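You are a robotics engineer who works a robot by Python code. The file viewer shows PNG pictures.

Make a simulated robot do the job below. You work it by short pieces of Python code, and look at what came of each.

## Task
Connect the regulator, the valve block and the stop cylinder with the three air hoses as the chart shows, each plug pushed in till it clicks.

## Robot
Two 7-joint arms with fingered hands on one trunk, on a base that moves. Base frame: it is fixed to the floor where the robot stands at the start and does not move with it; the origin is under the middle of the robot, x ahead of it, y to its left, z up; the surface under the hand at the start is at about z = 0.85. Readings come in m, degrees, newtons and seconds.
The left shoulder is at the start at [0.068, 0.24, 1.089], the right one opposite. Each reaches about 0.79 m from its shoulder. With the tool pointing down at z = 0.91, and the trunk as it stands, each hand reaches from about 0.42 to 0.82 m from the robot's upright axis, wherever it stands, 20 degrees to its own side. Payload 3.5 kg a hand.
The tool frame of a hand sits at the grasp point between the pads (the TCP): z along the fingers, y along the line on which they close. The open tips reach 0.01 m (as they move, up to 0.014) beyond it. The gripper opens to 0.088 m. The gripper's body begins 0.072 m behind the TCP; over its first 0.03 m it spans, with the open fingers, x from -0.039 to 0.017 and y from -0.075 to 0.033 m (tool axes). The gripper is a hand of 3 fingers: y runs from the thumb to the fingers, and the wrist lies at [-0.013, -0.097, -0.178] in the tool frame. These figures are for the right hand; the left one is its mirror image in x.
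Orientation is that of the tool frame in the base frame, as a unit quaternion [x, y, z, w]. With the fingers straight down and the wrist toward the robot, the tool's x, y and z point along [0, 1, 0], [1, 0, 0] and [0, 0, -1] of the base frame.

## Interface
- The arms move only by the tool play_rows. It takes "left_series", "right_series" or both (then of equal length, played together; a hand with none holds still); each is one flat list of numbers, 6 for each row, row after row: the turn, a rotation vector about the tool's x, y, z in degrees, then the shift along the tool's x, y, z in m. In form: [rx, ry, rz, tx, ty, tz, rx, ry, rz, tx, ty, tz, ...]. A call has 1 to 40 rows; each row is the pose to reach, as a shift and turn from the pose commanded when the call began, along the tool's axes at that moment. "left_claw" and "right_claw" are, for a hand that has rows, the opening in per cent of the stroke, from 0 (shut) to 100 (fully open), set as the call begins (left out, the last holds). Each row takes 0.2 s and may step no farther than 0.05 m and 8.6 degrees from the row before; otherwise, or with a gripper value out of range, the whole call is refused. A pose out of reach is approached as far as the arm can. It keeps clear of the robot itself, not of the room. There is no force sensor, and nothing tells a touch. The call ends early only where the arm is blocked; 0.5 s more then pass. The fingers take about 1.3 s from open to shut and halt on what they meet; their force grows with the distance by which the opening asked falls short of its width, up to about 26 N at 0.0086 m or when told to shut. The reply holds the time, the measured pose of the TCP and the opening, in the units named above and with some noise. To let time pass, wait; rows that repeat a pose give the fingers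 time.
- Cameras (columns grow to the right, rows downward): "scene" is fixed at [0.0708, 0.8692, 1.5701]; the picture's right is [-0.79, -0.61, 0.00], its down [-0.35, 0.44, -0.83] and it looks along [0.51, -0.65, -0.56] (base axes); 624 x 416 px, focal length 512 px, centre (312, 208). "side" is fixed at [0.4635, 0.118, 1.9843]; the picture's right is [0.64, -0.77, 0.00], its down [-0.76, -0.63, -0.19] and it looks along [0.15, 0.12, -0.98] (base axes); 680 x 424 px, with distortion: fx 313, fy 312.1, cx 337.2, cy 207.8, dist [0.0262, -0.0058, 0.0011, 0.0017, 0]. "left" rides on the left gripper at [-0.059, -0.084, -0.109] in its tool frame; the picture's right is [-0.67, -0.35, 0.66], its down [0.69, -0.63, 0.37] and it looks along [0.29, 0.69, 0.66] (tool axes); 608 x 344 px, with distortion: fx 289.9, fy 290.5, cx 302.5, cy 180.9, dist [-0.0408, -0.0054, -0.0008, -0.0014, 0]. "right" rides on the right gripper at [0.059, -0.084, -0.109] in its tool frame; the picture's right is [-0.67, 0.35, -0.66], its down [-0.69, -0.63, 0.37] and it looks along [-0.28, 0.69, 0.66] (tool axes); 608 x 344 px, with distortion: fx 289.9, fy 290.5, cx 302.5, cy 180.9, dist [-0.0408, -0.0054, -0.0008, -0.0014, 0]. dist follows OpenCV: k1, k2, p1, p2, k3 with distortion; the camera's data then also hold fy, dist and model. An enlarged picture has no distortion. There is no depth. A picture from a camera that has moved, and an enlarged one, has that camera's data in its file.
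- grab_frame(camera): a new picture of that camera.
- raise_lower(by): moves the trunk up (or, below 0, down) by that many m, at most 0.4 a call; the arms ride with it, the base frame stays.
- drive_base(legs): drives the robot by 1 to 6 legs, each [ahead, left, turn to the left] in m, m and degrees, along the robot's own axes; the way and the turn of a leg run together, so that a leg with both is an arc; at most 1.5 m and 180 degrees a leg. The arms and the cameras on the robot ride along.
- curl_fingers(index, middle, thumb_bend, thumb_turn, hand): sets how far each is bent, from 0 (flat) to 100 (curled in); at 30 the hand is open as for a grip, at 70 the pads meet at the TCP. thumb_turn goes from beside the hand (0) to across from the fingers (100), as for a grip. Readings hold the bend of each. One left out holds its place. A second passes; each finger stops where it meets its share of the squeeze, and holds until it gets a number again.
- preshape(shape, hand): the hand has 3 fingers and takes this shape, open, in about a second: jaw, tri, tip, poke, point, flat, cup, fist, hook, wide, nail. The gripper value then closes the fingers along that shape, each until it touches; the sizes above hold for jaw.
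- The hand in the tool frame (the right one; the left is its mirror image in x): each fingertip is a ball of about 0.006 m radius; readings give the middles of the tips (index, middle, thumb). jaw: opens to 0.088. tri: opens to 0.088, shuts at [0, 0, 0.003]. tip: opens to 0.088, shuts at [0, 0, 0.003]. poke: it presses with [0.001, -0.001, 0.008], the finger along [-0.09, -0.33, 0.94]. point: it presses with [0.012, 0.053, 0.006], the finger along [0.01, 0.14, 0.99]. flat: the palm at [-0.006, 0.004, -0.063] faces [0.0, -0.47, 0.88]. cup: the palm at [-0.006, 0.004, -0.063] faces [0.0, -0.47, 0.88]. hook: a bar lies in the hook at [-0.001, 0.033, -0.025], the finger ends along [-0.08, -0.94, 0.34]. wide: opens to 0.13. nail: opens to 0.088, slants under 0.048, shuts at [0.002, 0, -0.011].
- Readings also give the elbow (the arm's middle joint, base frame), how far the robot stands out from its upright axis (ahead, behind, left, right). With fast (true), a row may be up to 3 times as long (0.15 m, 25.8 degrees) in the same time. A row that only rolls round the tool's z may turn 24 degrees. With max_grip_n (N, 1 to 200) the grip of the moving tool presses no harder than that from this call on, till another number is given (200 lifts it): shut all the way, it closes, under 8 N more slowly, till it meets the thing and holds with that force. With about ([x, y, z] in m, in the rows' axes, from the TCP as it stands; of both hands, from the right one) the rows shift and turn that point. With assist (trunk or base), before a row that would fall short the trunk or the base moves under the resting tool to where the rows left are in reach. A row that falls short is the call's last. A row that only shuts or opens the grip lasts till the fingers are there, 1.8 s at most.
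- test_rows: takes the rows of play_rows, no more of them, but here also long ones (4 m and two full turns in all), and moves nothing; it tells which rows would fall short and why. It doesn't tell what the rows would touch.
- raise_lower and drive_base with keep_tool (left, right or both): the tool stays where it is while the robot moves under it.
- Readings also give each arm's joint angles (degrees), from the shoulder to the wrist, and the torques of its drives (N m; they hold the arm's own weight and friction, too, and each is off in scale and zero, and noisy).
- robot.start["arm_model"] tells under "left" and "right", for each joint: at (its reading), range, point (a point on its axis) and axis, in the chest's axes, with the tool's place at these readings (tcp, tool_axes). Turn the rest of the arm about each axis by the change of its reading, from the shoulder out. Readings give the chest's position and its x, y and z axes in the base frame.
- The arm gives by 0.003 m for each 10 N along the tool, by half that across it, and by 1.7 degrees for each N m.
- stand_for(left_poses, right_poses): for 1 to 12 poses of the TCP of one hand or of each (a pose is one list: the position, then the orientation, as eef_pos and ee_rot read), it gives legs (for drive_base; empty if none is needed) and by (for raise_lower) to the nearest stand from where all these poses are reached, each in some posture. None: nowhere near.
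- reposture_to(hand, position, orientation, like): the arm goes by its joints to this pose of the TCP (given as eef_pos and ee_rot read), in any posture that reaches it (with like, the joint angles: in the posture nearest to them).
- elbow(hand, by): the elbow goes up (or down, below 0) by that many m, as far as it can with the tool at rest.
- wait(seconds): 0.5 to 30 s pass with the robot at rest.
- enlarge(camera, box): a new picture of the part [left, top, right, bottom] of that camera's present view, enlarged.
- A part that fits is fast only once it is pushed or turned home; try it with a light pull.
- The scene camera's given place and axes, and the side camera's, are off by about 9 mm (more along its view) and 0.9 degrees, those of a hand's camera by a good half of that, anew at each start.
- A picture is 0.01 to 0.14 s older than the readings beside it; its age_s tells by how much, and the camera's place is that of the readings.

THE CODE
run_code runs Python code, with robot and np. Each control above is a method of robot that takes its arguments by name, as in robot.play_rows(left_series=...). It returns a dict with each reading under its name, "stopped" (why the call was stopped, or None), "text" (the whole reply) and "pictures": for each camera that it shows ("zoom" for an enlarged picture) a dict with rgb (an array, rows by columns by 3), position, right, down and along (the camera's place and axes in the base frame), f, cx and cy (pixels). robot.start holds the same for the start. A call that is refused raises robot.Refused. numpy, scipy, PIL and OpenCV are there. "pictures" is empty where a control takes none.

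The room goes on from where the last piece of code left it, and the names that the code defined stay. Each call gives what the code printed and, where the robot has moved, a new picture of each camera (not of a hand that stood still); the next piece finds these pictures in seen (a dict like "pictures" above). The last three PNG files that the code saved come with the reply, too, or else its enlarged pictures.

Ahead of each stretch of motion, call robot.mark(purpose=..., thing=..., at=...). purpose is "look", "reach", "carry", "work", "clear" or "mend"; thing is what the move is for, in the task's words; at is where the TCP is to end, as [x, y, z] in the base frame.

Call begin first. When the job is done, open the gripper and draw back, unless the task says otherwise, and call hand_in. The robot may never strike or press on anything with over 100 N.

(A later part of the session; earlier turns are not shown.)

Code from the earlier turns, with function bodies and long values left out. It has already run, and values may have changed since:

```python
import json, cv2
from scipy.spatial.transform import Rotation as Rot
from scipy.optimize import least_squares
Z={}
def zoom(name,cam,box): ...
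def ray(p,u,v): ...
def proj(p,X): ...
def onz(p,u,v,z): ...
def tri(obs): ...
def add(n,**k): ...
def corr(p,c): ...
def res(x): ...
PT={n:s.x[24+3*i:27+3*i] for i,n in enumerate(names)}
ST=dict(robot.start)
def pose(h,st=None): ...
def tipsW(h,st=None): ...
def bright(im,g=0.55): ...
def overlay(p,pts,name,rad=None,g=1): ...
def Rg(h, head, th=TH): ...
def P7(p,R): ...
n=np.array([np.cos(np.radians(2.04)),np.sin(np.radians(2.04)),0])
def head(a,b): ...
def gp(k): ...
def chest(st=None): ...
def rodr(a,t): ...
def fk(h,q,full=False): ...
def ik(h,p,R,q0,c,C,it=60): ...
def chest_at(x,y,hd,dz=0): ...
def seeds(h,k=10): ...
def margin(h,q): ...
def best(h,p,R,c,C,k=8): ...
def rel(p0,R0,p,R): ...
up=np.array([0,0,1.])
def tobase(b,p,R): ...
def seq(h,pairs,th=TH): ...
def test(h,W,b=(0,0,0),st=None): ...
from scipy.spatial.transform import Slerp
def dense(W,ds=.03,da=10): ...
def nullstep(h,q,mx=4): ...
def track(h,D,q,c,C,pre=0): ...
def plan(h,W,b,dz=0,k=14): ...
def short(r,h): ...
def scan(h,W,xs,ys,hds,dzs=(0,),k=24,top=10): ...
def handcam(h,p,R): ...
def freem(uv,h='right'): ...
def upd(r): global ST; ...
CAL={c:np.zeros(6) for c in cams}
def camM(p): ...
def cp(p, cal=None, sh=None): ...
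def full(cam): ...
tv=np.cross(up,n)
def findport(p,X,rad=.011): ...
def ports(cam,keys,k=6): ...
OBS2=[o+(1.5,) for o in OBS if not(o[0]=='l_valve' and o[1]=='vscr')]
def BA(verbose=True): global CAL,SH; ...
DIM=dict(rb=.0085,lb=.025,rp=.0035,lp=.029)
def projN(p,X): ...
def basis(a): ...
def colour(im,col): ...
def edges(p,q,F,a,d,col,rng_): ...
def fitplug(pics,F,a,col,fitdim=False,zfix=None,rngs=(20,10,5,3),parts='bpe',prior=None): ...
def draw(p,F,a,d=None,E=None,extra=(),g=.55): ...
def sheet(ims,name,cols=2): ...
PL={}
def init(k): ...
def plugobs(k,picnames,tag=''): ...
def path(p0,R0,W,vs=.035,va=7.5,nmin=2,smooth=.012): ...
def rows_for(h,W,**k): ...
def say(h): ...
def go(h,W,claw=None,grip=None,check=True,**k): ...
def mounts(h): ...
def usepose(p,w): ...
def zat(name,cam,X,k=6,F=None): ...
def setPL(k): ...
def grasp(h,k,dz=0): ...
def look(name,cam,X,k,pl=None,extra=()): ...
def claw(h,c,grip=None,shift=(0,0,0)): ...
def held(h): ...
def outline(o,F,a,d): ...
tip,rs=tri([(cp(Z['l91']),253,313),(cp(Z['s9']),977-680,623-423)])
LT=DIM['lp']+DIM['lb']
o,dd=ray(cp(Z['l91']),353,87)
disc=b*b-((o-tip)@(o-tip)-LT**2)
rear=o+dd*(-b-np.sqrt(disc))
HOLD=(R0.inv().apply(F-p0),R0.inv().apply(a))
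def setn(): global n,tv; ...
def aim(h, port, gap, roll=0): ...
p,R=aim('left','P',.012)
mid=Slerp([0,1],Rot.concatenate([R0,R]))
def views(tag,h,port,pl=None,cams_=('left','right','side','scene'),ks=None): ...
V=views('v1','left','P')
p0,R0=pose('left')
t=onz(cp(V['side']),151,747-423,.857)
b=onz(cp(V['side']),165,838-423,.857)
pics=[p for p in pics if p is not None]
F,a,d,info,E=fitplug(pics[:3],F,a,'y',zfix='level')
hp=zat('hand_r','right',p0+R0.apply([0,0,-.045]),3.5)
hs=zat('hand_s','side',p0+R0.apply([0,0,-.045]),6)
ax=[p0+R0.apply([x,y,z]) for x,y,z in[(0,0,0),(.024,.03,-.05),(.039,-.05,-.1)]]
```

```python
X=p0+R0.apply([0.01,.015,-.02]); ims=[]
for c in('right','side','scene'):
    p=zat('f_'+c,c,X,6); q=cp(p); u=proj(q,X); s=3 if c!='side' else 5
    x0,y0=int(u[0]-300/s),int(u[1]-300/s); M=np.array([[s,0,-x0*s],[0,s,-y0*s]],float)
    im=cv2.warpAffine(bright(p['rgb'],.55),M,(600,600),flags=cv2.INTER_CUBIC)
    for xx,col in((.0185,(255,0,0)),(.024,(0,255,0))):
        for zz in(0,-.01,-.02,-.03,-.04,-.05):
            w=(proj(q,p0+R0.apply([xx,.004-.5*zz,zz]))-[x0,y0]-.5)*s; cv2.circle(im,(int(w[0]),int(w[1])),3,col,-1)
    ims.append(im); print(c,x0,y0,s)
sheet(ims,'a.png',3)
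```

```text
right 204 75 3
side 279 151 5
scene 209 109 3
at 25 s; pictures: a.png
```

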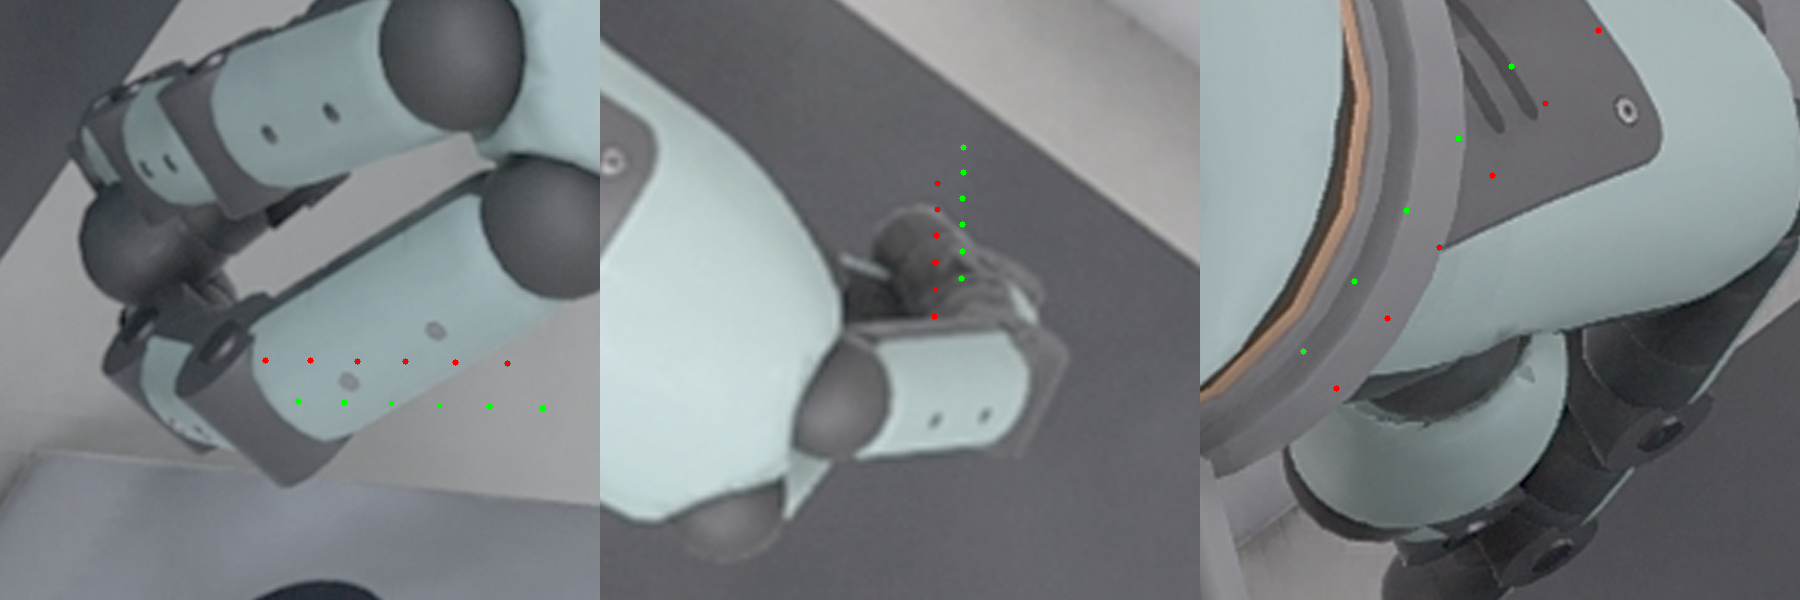

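```python
for nm,a_,b_ in(('pip',(300.7,237.3),(372.6,221.4)),('dip',(272.3,226.7),(368,210))):
    X,rs=tri([(cp(Z['f_right']),*a_),(cp(Z['f_side']),*b_)]); print(nm,R0.inv().apply(X-p0),rs)
g,rs=tri([(cp(Z['sc_reg']),248,135),(cp(Z['left_O_7.8']),180,50),(cp(Z['r4']),947-608,523-346)]); print('gauge',g,rs,(g-PT['O'])@n,(g-PT['O'])@tv,g[2]-PT['O'][2])
g,rs=tri([(cp(Z['sc_valve']),181,133),(cp(Z['si_valve']),220,153)]); print('solenoid',g,rs,(g-PT['P'])@n,(g-PT['P'])@tv,g[2]-PT['P'][2])
for k in('vtl','vtr','vbr'): print(k,(PT[k]-PT['P'])@n,PT[k][2]-PT['P'][2])
plugobs('y1',['y1_side','y1_scene','y1_right','y1_left'],'2')
BA(1); print(PT['y1c2'],PT['y2c'])
```

```text
pip [ 0.0188  0.0358 -0.0232] [0.0001, 0.0001]
dip [ 0.0175  0.0236 -0.004 ] [0.0002, 0.0002]
gauge [0.7365 0.6617 0.974 ] [0.0028, 0.0033, 0.0006] 0.00011206013754043872 -0.0016964691785712038 0.0743010707855013
solenoid [0.7619 0.4084 0.9802] [0.0008, 0.0008] 0.015775387069401337 -0.04092578001914492 0.0804646729104872
vtl 0.0010179662810628624 0.04797992717029986
vtr 0.0015099413770033145 0.047417379313188346
vbr 0.00194524493021652 -0.0471282002285357
y1_side (83, 85, 0.48) [ -3.2217 -10.9067  31.4052] ok
y1_scene (79, 83, 0.48) [-3.8767  2.795   5.2632] ok
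y1_right (77, 84, 0.32) [-1.739  -3.4503  2.8919] ok
y1_left (57, 61, 0.45) [ 0.071  -0.2848 -3.1448] ok
scene [-4.9576  8.5062  9.2626] [ 0.1133 -0.4041  0.5513] sd [1.8902 1.3141 2.4157]
side [-1.5037 -1.237  -1.9215] [-0.0196  0.3822  0.0951] sd [4.8665 3.8759 2.4492]
left [-0.9968  2.3319 10.3011] [0.0916 0.0399 0.0471] sd [1.1809 0.5591 0.9992]
right [0.8304 3.3157 2.7322] [0.5139 0.4749 0.0326] sd [1.628  1.3646 1.2323]
O [0.7368 0.6638 0.8992] sd [0.9081 0.6941 1.3283]
P [0.745  0.4492 0.8992] sd [0.624  0.5855 1.2999]
C [0.7508 0.2994 0.8992] sd [0.5638 0.5905 1.2981]
D [0.7527 0.2495 0.8992] sd [0.5732 0.6012 1.2972]
E [0.76   0.0599 0.8993] sd [0.6884 0.6903 1.3095]
R [ 0.7663 -0.0999  0.8993] sd [0.8982 0.7801 1.3215]
rms 0.2559542919368584 []
[0.5771 0.4701 0.8565] [0.4899 0.4486 0.8566]
at 25 s; pictures: none, as the robot has not moved
```

```python
a=PL['y1'][1].copy(); a[2]=0; a/=np.linalg.norm(a); PL['y1']=(PT['y1c2']+.0125*a,a); setPL('y2'); setn()
TH=4; BACK=.0170
def grasp(h,k,dz=0,th=None):
    F,a=PL[k]; hd=np.degrees(np.arctan2(a[1],a[0])); R=Rg(h,hd,TH if th is None else th); a=np.array([a[0],a[1],0])/np.hypot(a[0],a[1])
    p=F-BACK*a; p[2]=F[2]+.003+dz
    return p,R
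p,R=grasp('left','y1'); p0,R0=pose('left'); print(p)
robot.mark(purpose='mend',thing='yellow hose plug that slipped out',at=list(map(float,p)))
mid=Slerp([0,1],Rot.concatenate([R0,R]))
r=go('left',[(np.r_[(p0+.75*(p-p0))[:2],.91],mid(.85)),(p+.02*up,R)],claw=33,vs=.025)
V=views('v2','left',None,PL['y1'],ks=dict(left=3))
sheet([draw(q,*PL['y1'],extra=tipsW('left')) for q in V.values() if q is not None],'a.png')
```

```text
n 2.21492881238519 face offsets [ 0.1 -0.1  0.  -0.   0.  -0.  -0.1  0.1]
[0.5743 0.4666 0.8595]
left t 27.0 pos [0.5752 0.4651 0.8802] open 0.03 q [ 113.   62. -109.  111.   75.  -40.   62.] tips [[-0.0044, 0.0196, 0.0037], [0.0089, 0.0214, 0.003], [0.0001, -0.0209, 0.002]]
  err mm [ 0.8938 -1.468   0.6969] deg [0.2023 0.0127 0.167 ] 10 rows
at 27 s; pictures: scene, left, side, a.png
```

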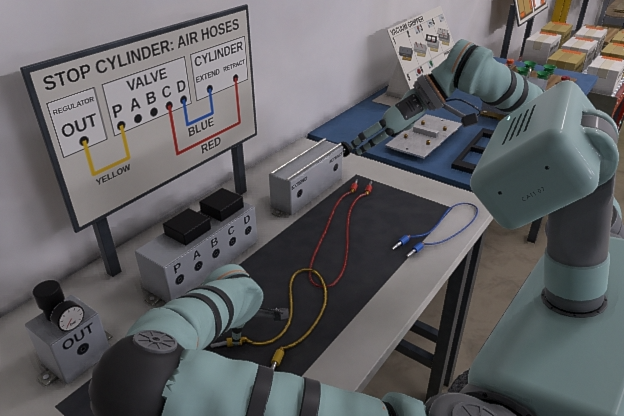

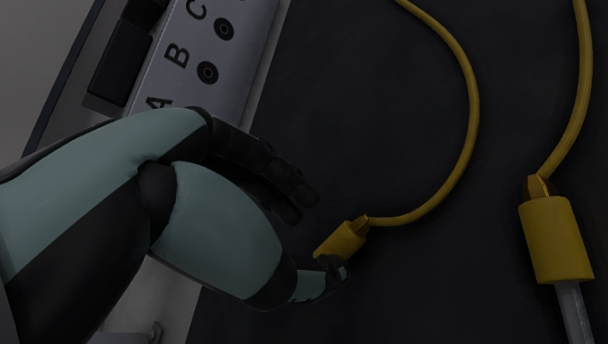

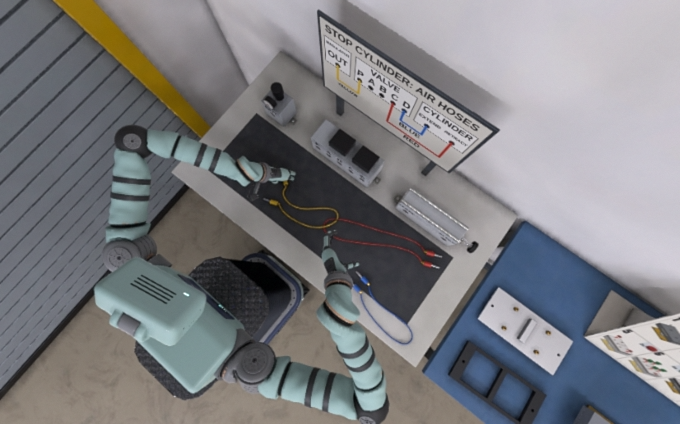

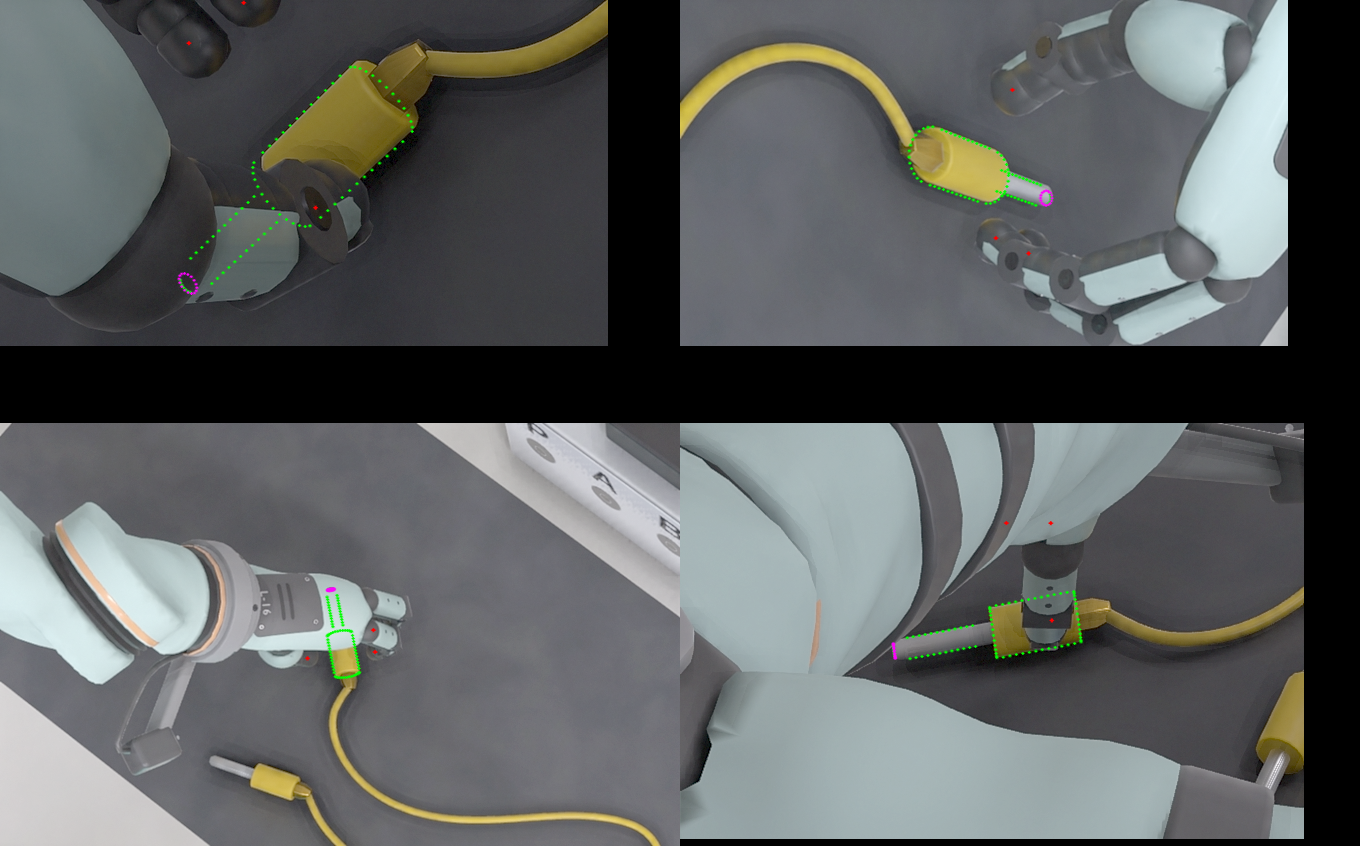

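```python
ports('left','BC',4); Z['v2_y2']=zat('v2_y2','left',PL['y2'][0]-.005*PL['y2'][1],2)
plugobs('y2',['v2_y2']); BA(0); print(PT['y1c2'],PT['y2c'],PT['P'],CAL['left'][:3]*1e3)
PL['y1']=(PT['y1c2']+.0125*PL['y1'][1],PL['y1'][1]); BACK=.0175
p,R=grasp('left','y1'); t0=np.array(ST['left_joint torques'])
r=go('left',[(p,R)],nmin=4); print(np.array(ST['left_joint torques'])-t0)
claw('left',0,grip=14); print(np.array(ST['left_joint torques'])-t0,ST['left_bend'])
V=views('v3','left',None,PL['y1'],ks=dict(left=3))
sheet([draw(q,*PL['y1'],extra=tipsW('left')) for q in V.values() if q is not None],'a.png')
```

```text
B 7.2 0.0109; C 6.8 0.0109; 
v2_y2 (62, 64, 0.47) [-0.82   -1.8101 -1.0876] ok
[0.5768 0.47   0.8576] [0.4895 0.4485 0.8579] [0.7448 0.4491 0.9003] [-2.2649  2.6536  9.4124]
left t 28.2 pos [0.5754 0.4683 0.8614] open 0.0301 q [ 109.   61. -108.  110.   70.  -39.   64.] tips [[-0.0044, 0.0196, 0.0037], [0.0089, 0.0214, 0.003], [0.0001, -0.0209, 0.002]]
  err mm [1.6584 2.2294 0.7738] deg [ 0.2077  0.0198 -0.0891] 4 rows
[-0.55  0.04 -0.57  0.12 -0.06 -0.12  0.01]
left t 29.5 pos [0.5745 0.4664 0.86  ] open 0.0107 q [ 109.   61. -108.  110.   70.  -39.   64.] tips [[-0.0047, 0.0097, 0.0037], [0.0092, 0.0091, 0.0025], [0.0009, -0.0154, 0.0025]]
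[-0.95 -1.29 -0.63  0.4  -0.06 -0.23  0.08] [66.0, 67.0, 63.0, 100.0]
at 30 s; pictures: scene, left, side, a.png
```

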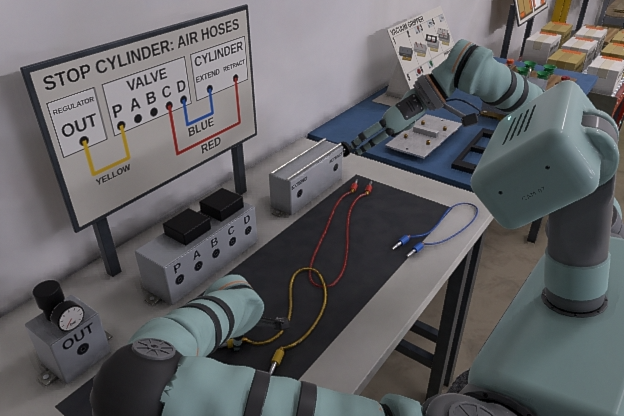

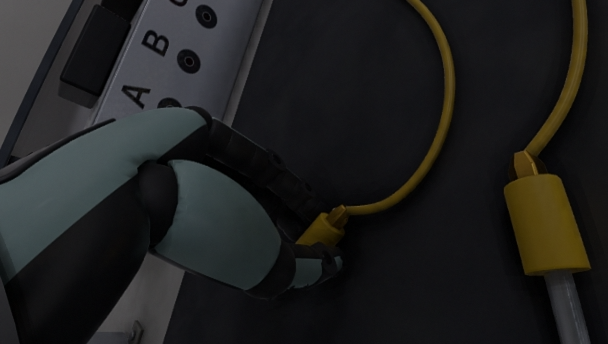

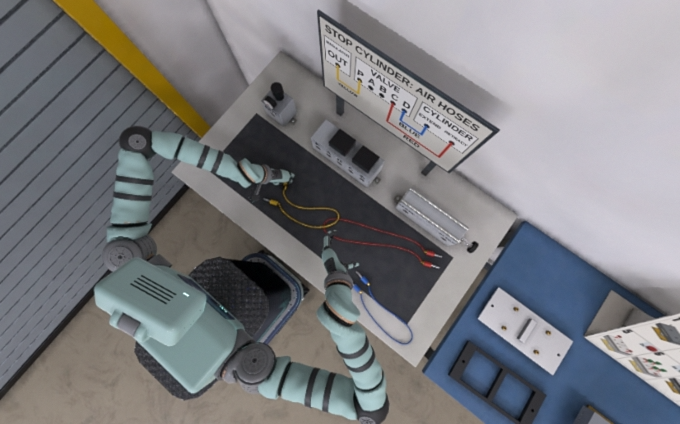

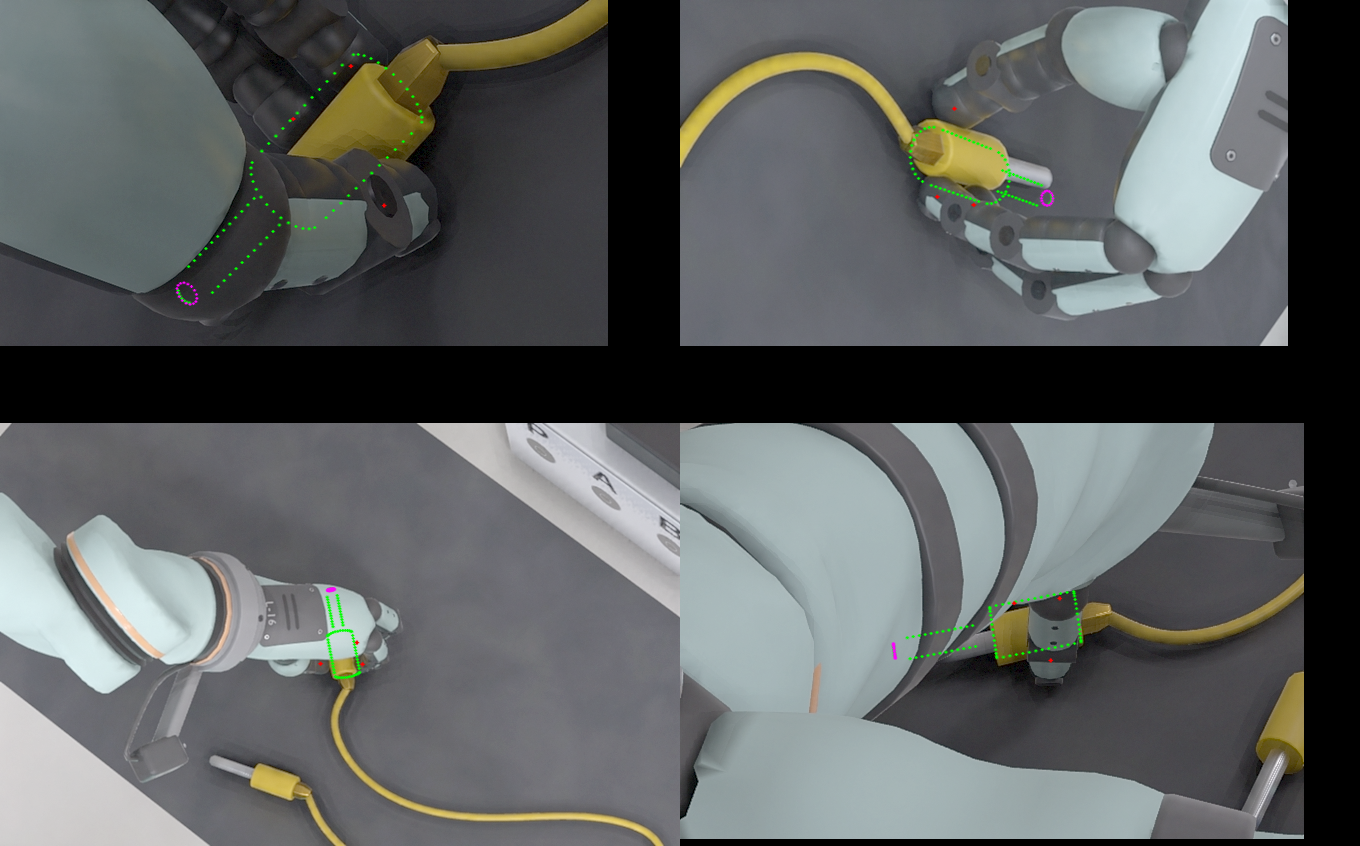

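```python
def fithold(V,h,col,use=None,rngs=(14,8,5,3),start=None):
    global HOLD
    F,a=start or held(h); pics=[V[c] for c in (use or V) if V.get(c) is not None]
    F,a,d,info,E=fitplug(pics,F,a,col,rngs=rngs); p0,R0=pose(h); HOLD=(R0.inv().apply(F-p0),R0.inv().apply(a))
    print('fit',info,[len(e) for e in E],'F',F,'pitch %.1f head %.1f'%(np.degrees(np.arcsin(a[2])),np.degrees(np.arctan2(a[1],a[0]))),'tool',HOLD)
    return F,a
F,a=fithold(V,'left','y',['left','right','scene'],rngs=(22,14,8,5,3),start=PL['y1'])
p0,R0=pose('left')
robot.mark(purpose='carry',thing='yellow hose plug to valve port P',at=list(map(float,PT['P']-n*.018)))
r=go('left',[(p0+.045*up,R0)],vs=.012,nmin=5)
V=views('v4','left',None,ks=dict(left=3)); F,a=fithold(V,'left','y',['left','right'])
sheet([draw(q,F,a,extra=tipsW('left')) for q in V.values() if q is not None],'a.png')
```

```text
fit (108, 146, 0.59) [27, 75, 39] F [0.5811 0.482  0.8572] pitch 0.9 head 55.3 tool (array([ 0.0162, -0.0044,  0.004 ]), array([ 0.9967, -0.0582,  0.0563]))
left t 31.1 pos [0.5739 0.4686 0.9075] open 0.0103 q [ 116.   63. -109.  112.   80.  -40.   58.] tips [[-0.0051, 0.0098, 0.0034], [0.0098, 0.0092, 0.0026], [-0.0005, -0.0128, 0.0021]]
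  err mm [-0.6  2.2  2.5] deg [0. 0. 0.] 6 rows
fit (85, 108, 0.6) [35, 68] F [0.5805 0.4827 0.9041] pitch -1.1 head 57.5 tool (array([ 0.0148, -0.0035,  0.0045]), array([ 0.9912, -0.0964,  0.0906]))
at 31 s; pictures: scene, left, side, a.png
```

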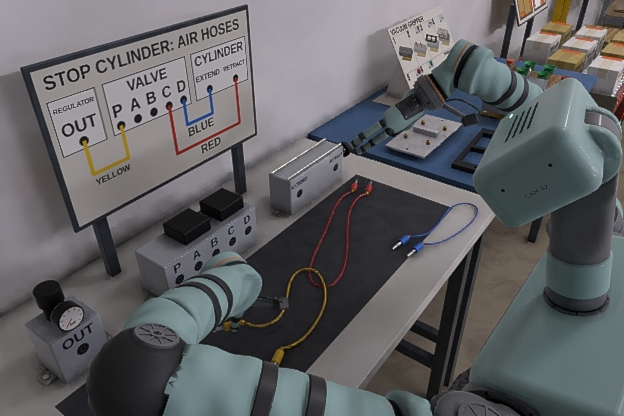

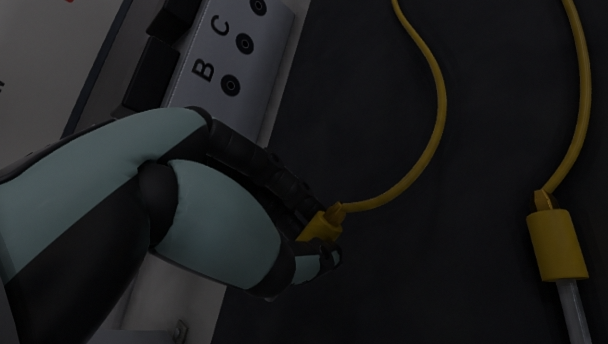

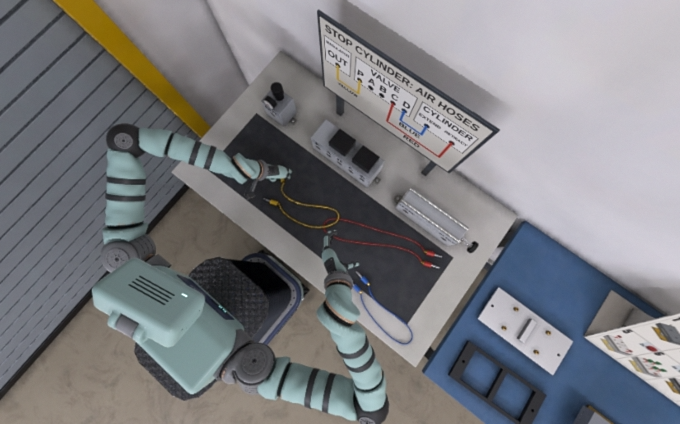

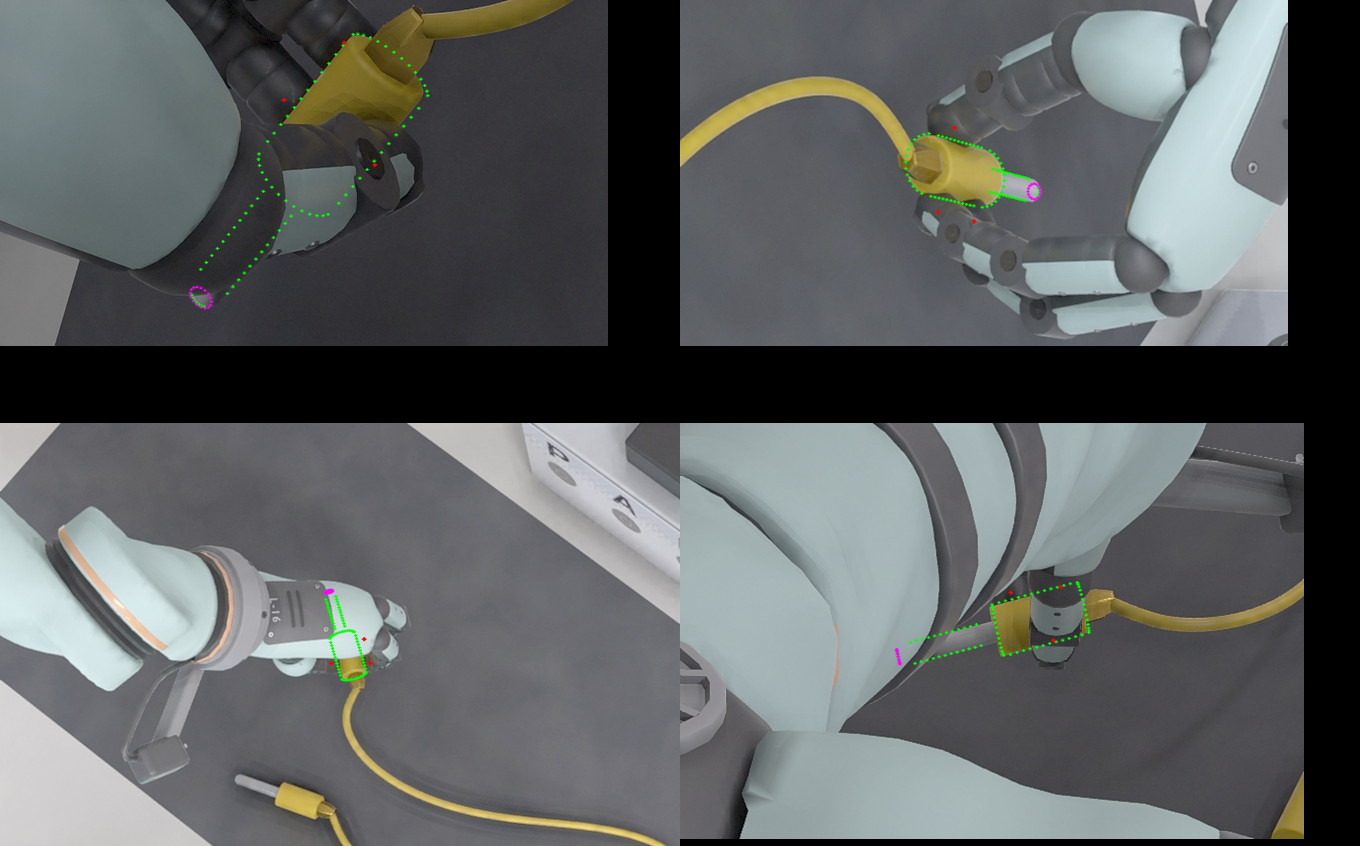

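```python
def carry(h,port,gap=.008,lift=.008):
    p,R=aim(h,port,gap); p0,R0=pose(h); mid=Slerp([0,1],Rot.concatenate([R0,R])); q=p-.025*n
    m=p0+.55*(q-p0); m[2]=max(p0[2],p[2])+lift
    return go(h,[(m,mid(.75)),(q,R),(p,R)],vs=.022,va=7)
def report(F,a,port):
    t=F+DIM['lp']*a-PT[port]
    print('tip: gap %.1f left %.1f up %.1f | yaw %.1f pitch %.1f'%(-t@n*1e3,t@tv*1e3,t[2]*1e3,np.degrees(np.arcsin(a@tv)),np.degrees(np.arcsin(a[2]))))
r=carry('left','P')
ports('right','PABCD'); ports('left','P',3.5); BA(0); setn()
V=views('v5','left','P',ks=dict(left=2.6)); F,a=fithold(V,'left','y',['left','right','side']); report(F,a,'P')
sheet([draw(q,F,a,extra=[PT['P']]) for q in V.values() if q is not None],'a.png')
```

```text
left t 33.7 pos [0.6935 0.4436 0.9018] open 0.0103 q [ 94.  34. -70.  39. 146. -86. -52.] tips [[-0.0051, 0.0098, 0.0034], [0.0087, 0.0092, 0.0035], [-0.0005, -0.0128, 0.0021]]
  err mm [ 1.7698 -1.4458 -1.688 ] deg [-0.6567 -0.0344  0.0728] 11 rows
P none; A 2.6 0.0108; B 2.3 0.0108; C 2.4 0.0109; D 2.9 0.0109; 
P none; 
n 2.205861224010357 face offsets [ 0.  -0.   0.  -0.   0.  -0.  -0.1  0.1]
fit (75, 92, 0.68) [35, 35, 17] F [0.71   0.4461 0.8977] pitch -4.5 head 0.6 tool (array([ 0.0159, -0.0034,  0.0055]), array([ 0.9832, -0.068 ,  0.1696]))
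tip: gap 5.3 left -2.5 up -4.9 | yaw -1.6 pitch -4.5
at 34 s; pictures: scene, left, side, a.png
```

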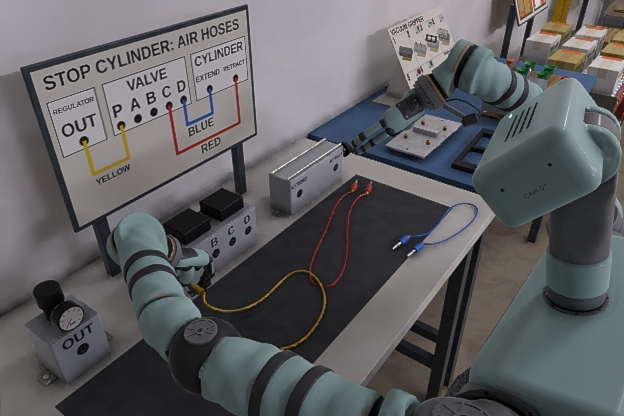

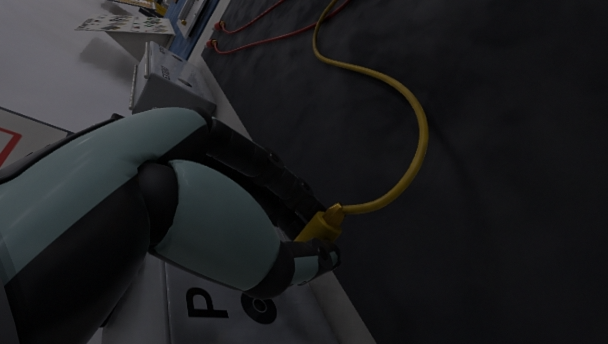

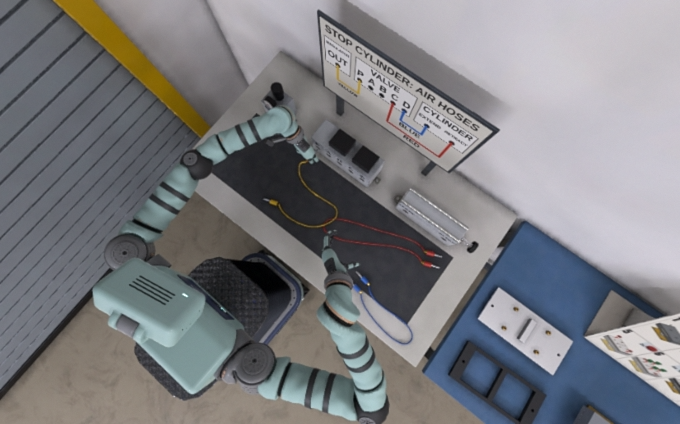

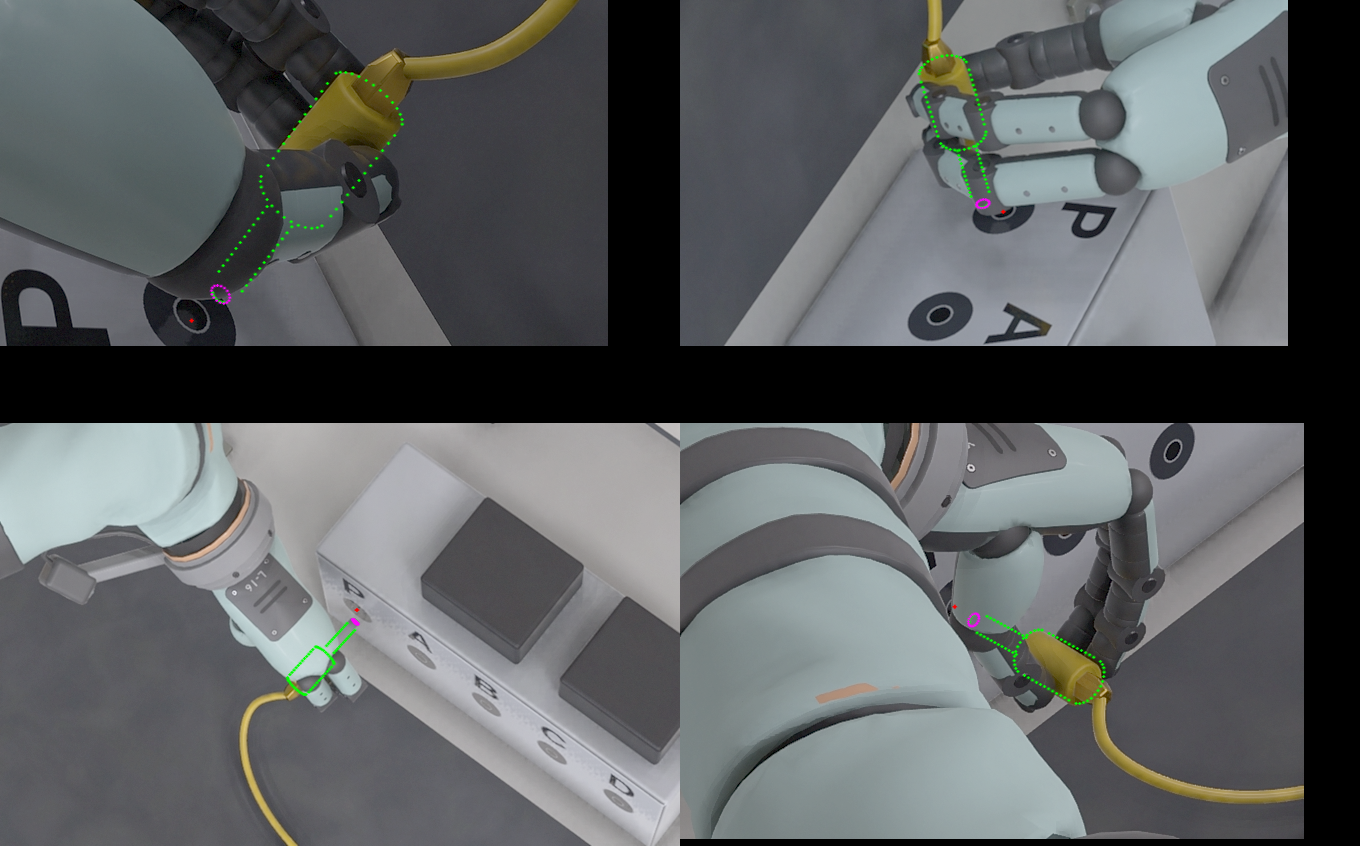

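```python
def crop(p,X,s=3,size=600,g=.5,pl=None,extra=(),pts=()):
    q=cp(p); u=proj(q,X); x0,y0=int(u[0]-size/2/s),int(u[1]-size/2/s); M=np.array([[s,0,-x0*s+(s-1)/2],[0,s,-y0*s+(s-1)/2]],float)
    im=cv2.warpAffine(bright(p['rgb'],g),M,(size,size),flags=cv2.INTER_CUBIC)
    T_=lambda w:tuple(int(round(c)) for c in (np.array(w)-[x0,y0])*s-.5)
    if pl is not None:
        for w in projN(q,outline(q['position'],*pl,DIM)[0]): cv2.circle(im,T_(w),1,(0,255,0),-1)
    for Y in extra: cv2.circle(im,T_(proj(q,Y)),2,(255,0,0),-1)
    for w in pts: cv2.circle(im,T_(w),1,(0,255,255),-1)
    cv2.putText(im,f'{x0},{y0} x{s}',(4,14),0,.45,(255,255,0),1)
    return im
def fitv(items,F,a,col,rngs=(12,8,5,3),prior=None):
    # items: (picture, parts, weight, pixel offset); parts: b sides, e ends, p pin sides from s>smin, t tip
    F=np.array(F,float); a=np.array(a,float); Qs=[]
    for p,parts,w,off in items:
        q=cp(p); q['cx']=q['cx']+off[0]; q['cy']=q['cy']+off[1]; Qs.append(q)
    def keep(e,parts):
        i=e[0]
        if i>=76: return 't' in parts
        if e[3]=='p': return 'p' in parts or ('q' in parts and (i-24)%12>=6)
        return e[3] in parts
    for rg in rngs:
        E=[[e for e in edges(it[0],q,F,a,DIM,col,rg*min(1,max(.3,q['f']/np.linalg.norm(q['position']-F)/5000))+1) if keep(e,it[1])] for it,q in zip(items,Qs)]; e1,e2=basis(a)
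        def un(x): aa=a+x[3]*e1+x[4]*e2; return F+x[:3],aa/np.linalg.norm(aa)
        def f(x):
            FF,aa=un(x); r=[]
            for it,q,ed in zip(items,Qs,E):
                u=projN(q,outline(q['position'],FF,aa,DIM)[0]); r+=[(u[i]-xy)@N*it[2] for i,xy,N,k in ed]
            return np.array(r+list(x[:3]/.02)+list(x[3:5]/.3)+(list(prior(FF,aa)) if prior else []))
        s=least_squares(f,np.zeros(5),x_scale=[.001]*3+[.03]*2,loss='cauchy',f_scale=max(.8,rg/5)); F,a=un(s.x)
    k=0;txt=[]
    for ed in E: rr=s.fun[k:k+len(ed)]; k+=len(ed); txt.append(f'{(np.abs(rr)<1.5).sum()}/{len(ed)}')
    print('edges',txt)
    return F,a,E,Qs
tipX=F+DIM['lp']*a
Z['v5t']=zat('v5t','left',tipX,6)
sheet([crop(Z['v5t'],tipX,2,pl=(F,a),extra=[PT['P']],g=.4),crop(V['side'],tipX,7,pl=(F,a),extra=[PT['P']],g=1),crop(V['scene'],F,3,pl=(F,a),extra=[PT['P']]),crop(V['right'],F,3,pl=(F,a),extra=[PT['P']])],'a.png')
```

```text
at 34 s; pictures: a.png
```

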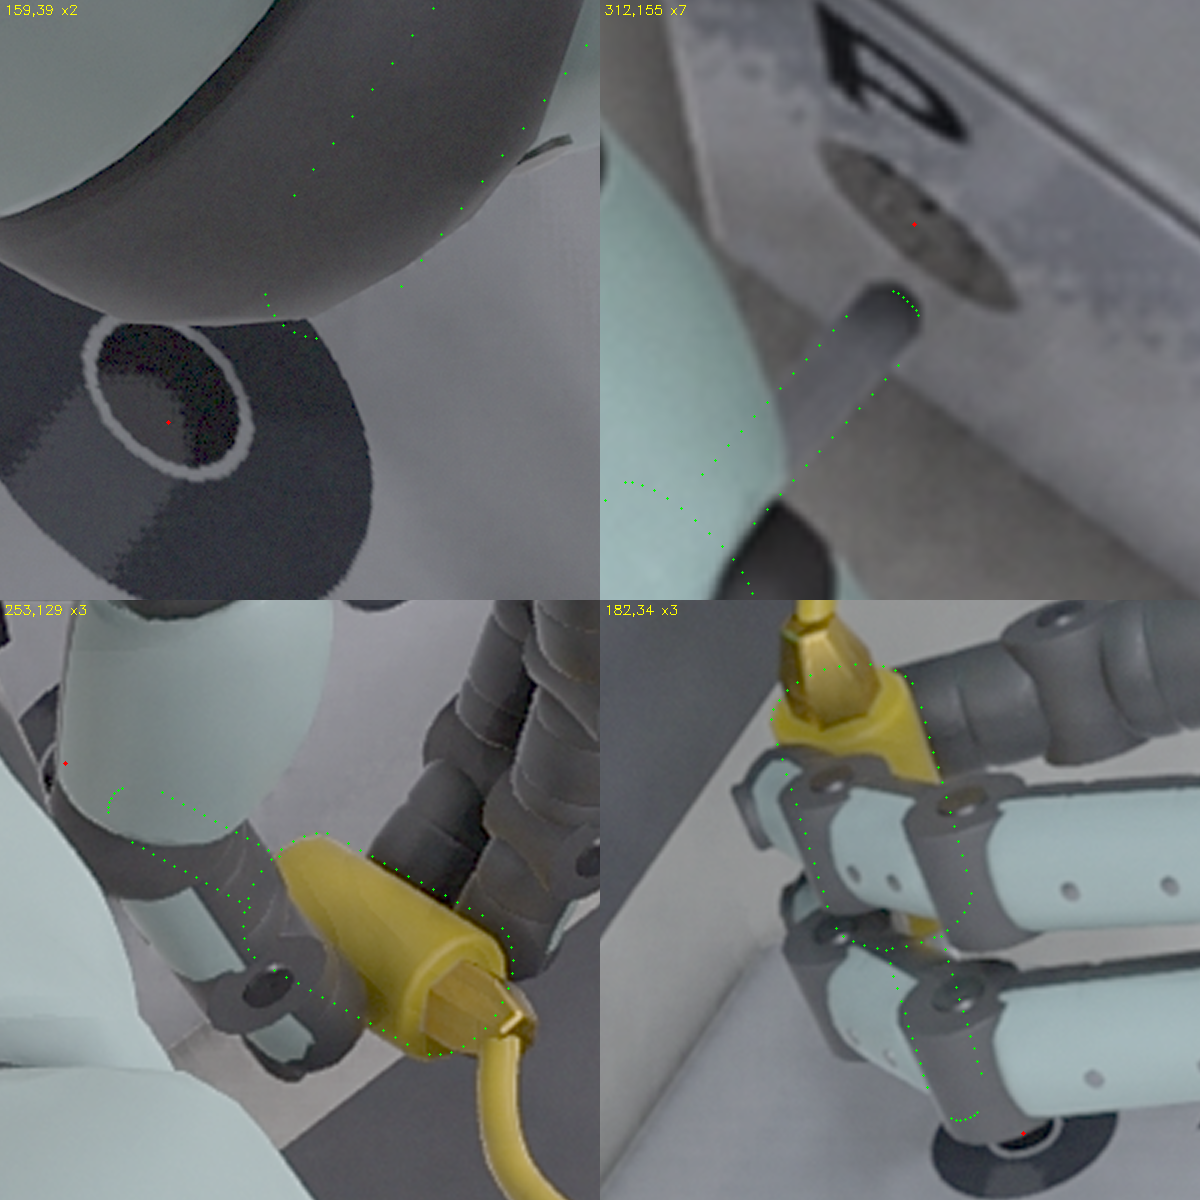

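```python
OBS2.append(('v5t','P',243,236.5,1.5))
ports('left','ER',6); ports('scene','OBCD')
def sideports(keys):
    p=V['side']; q=cp(p)
    for k in keys:
        u=proj(q,PT[k]); g=p['rgb'].astype(float); x0,y0=int(u[0])-24,int(u[1])-20
        if x0<0 or y0<0: continue
        w=g[y0:y0+41,x0:x0+49]; print(k,u.round(1),end=' ')
    print()
sheet([crop(V['side'],PT[k],7,size=300,extra=[PT[k]],g=1) for k in 'PABCD'],'b.png',5)
BA(2)
Z['v5b']=zat('v5b','left',F-.012*a,5)
z2=(0,0)
F,a,E,Qs=fitv([(Z['v5b'],'be',.7,z2),(V['scene'],'be',1,z2),(V['right'],'be',1,z2),(V['side'],'qt',1.5,z2)],F,a,'y'); report(F,a,'P')
p0,R0=pose('left'); print(R0.inv().apply(F-p0),R0.inv().apply(a))
pp=[[e[1] for e in ed] for ed in E]
sheet([crop(Z['v5b'],F-.012*a,1.7,pl=(F,a),pts=pp[0]),crop(V['side'],tipX,7,pl=(F,a),extra=[PT['P']],g=1,pts=pp[3]),crop(V['scene'],F-.01*a,4,pl=(F,a),extra=[PT['P']],pts=pp[1]),crop(V['right'],F,3,pl=(F,a),extra=[PT['P']],pts=pp[2])],'a.png')
```

```text
E 2.0 0.0106; R none; 
O 0.7 0.0109; B 0.7 0.0107; C 0.7 0.0108; D 0.8 0.0108; 
scene [-5.8041  8.5436 11.1119] [ 0.1046 -0.4041  0.5387] sd [1.8742 1.2813 2.2303]
side [-1.655  -1.9617  0.4001] [-0.0145  0.4145  0.0873] sd [4.8657 3.8897 2.3129]
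left [-2.3732  2.6673  8.7391] [0.1633 0.1009 0.051 ] sd [0.9773 0.5379 0.8523]
right [1.7918 3.9967 1.3853] [0.5457 0.5046 0.0423] sd [1.5815 1.3355 1.1195]
O [0.7362 0.6635 0.9007] sd [0.8164 0.637  1.1704]
P [0.7444 0.4487 0.9007] sd [0.5497 0.5412 1.1414]
C [0.7503 0.2988 0.9007] sd [0.4929 0.5478 1.1375]
D [0.7522 0.2489 0.9007] sd [0.5109 0.5614 1.1364]
E [0.7595 0.0591 0.9008] sd [0.6455 0.6532 1.1482]
R [ 0.7657 -0.1007  0.9008] sd [0.8512 0.7424 1.1612]
('left', 7.8) [ 0.2652 -0.1169 -0.0097] [-0.0124 -0.0268  0.0051]
('left', 12.6) [-0.2482 -0.1475 -0.1346] [-0.0174  0.0196  0.0119]
('left', 14.3) [-0.3245  0.001  -0.0171] [-0.0007  0.0147  0.0137]
('left', 24.6) [-0.2663 -1.2984 -0.3185] [0.0126 0.0442 0.0411]
('left', 27.0) [0.3709 0.4663 0.1585] [ 0.0114 -0.0412  0.0151]
('left', 33.7) [0.0125 0.6412 0.1983] [-0.0036 -0.0108 -0.088 ]
('right', 0.0) [-0.0748  0.0232  0.1664] [ 0.0138 -0.0259  0.0209]
('right', 5.1) [-0.1658 -0.1829 -0.1523] [0.0305 0.0548 0.0352]
('right', 7.8) [0.1643 0.1426 0.0108] [ 0.0066 -0.0241 -0.0443]
('right', 14.3) [0.0527 0.0726 0.087 ] [-0.0054 -0.0223  0.0218]
('right', 24.6) [ 0.0615 -0.1044 -0.0885] [-0.0322 -0.0018 -0.0201]
('right', 33.7) [0.1008 0.0958 0.0692] [ 0.0128 -0.0252  0.0003]
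rms 0.2528044870337435 []
edges ['16/18', '30/30', '17/17', '11/11']
tip: gap 4.8 left -2.2 up -4.8 | yaw -1.9 pitch -3.7
[ 0.016  -0.0036  0.0054] [ 0.9859 -0.0622  0.1557]
at 34 s; pictures: b.png, a.png
```

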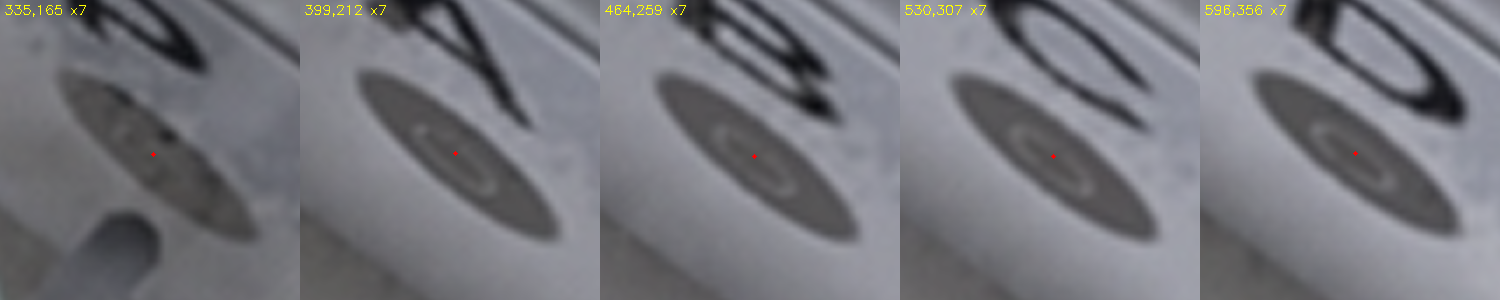

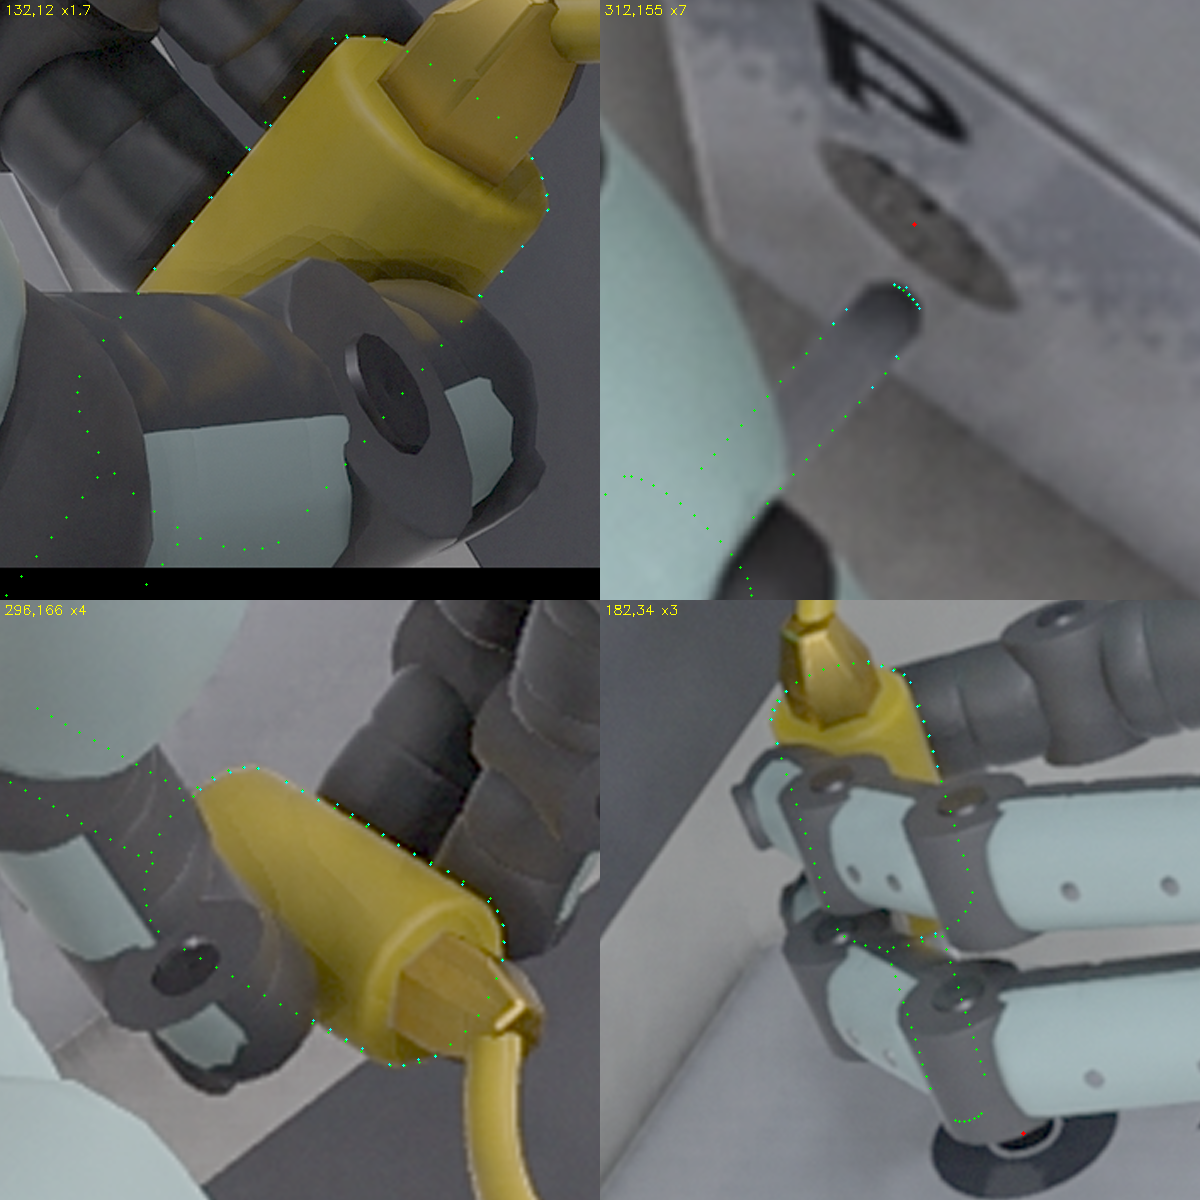

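```python
for k,(x0,y0,u,v) in dict(P=(335,165,156,157),A=(399,212,157,157),B=(464,259,155,159),C=(530,307,155,158),D=(596,356,155,155)).items():
    OBS2.append(('v5_side',k,x0+(u+.5)/7,y0+(v+.5)/7,.7))
BA(0)
F,a,E,Qs=fitv([(Z['v5b'],'be',.7,z2),(V['scene'],'be',1,z2),(V['right'],'be',1,z2),(V['side'],'qt',1.5,z2)],F,a,'y',rngs=(5,3)); report(F,a,'P')
for nm,its in dict(noleft=[(V['scene'],'be',1,z2),(V['right'],'be',1,z2),(V['side'],'qt',1.5,z2)],noside=[(Z['v5b'],'be',.7,z2),(V['scene'],'be',1,z2),(V['right'],'be',1,z2)],noscene=[(Z['v5b'],'be',.7,z2),(V['right'],'be',1,z2),(V['side'],'qt',1.5,z2)]).items():
    F1,a1,_,_=fitv(its,F,a,'y',rngs=(5,3)); print(nm,end=' '); report(F1,a1,'P')
tipX=F+DIM['lp']*a; mir=tipX+2*n*((PT['P']-tipX)@n)
sheet([crop(Z['v5t'],tipX,2,pl=(F,a),extra=[PT['P'],tipX,mir],g=.4),crop(V['left'],F-.005*a,1.9,pl=(F,a),extra=[PT['P'],tipX,mir,F-.0355*a],g=.4)],'a.png')
```

```text
edges ['16/18', '30/30', '17/17', '11/11']
tip: gap 4.8 left -1.9 up -4.6 | yaw -1.7 pitch -3.6
edges ['30/30', '17/17', '11/11']
noleft tip: gap 4.8 left -1.8 up -4.8 | yaw -1.5 pitch -3.8
edges ['16/19', '31/31', '17/17']
noside tip: gap 5.0 left -4.3 up -6.8 | yaw -4.3 pitch -6.0
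edges ['17/21', '16/16', '11/11']
noscene tip: gap 4.8 left -2.2 up -4.0 | yaw -2.1 pitch -2.8
at 34 s; pictures: a.png
```

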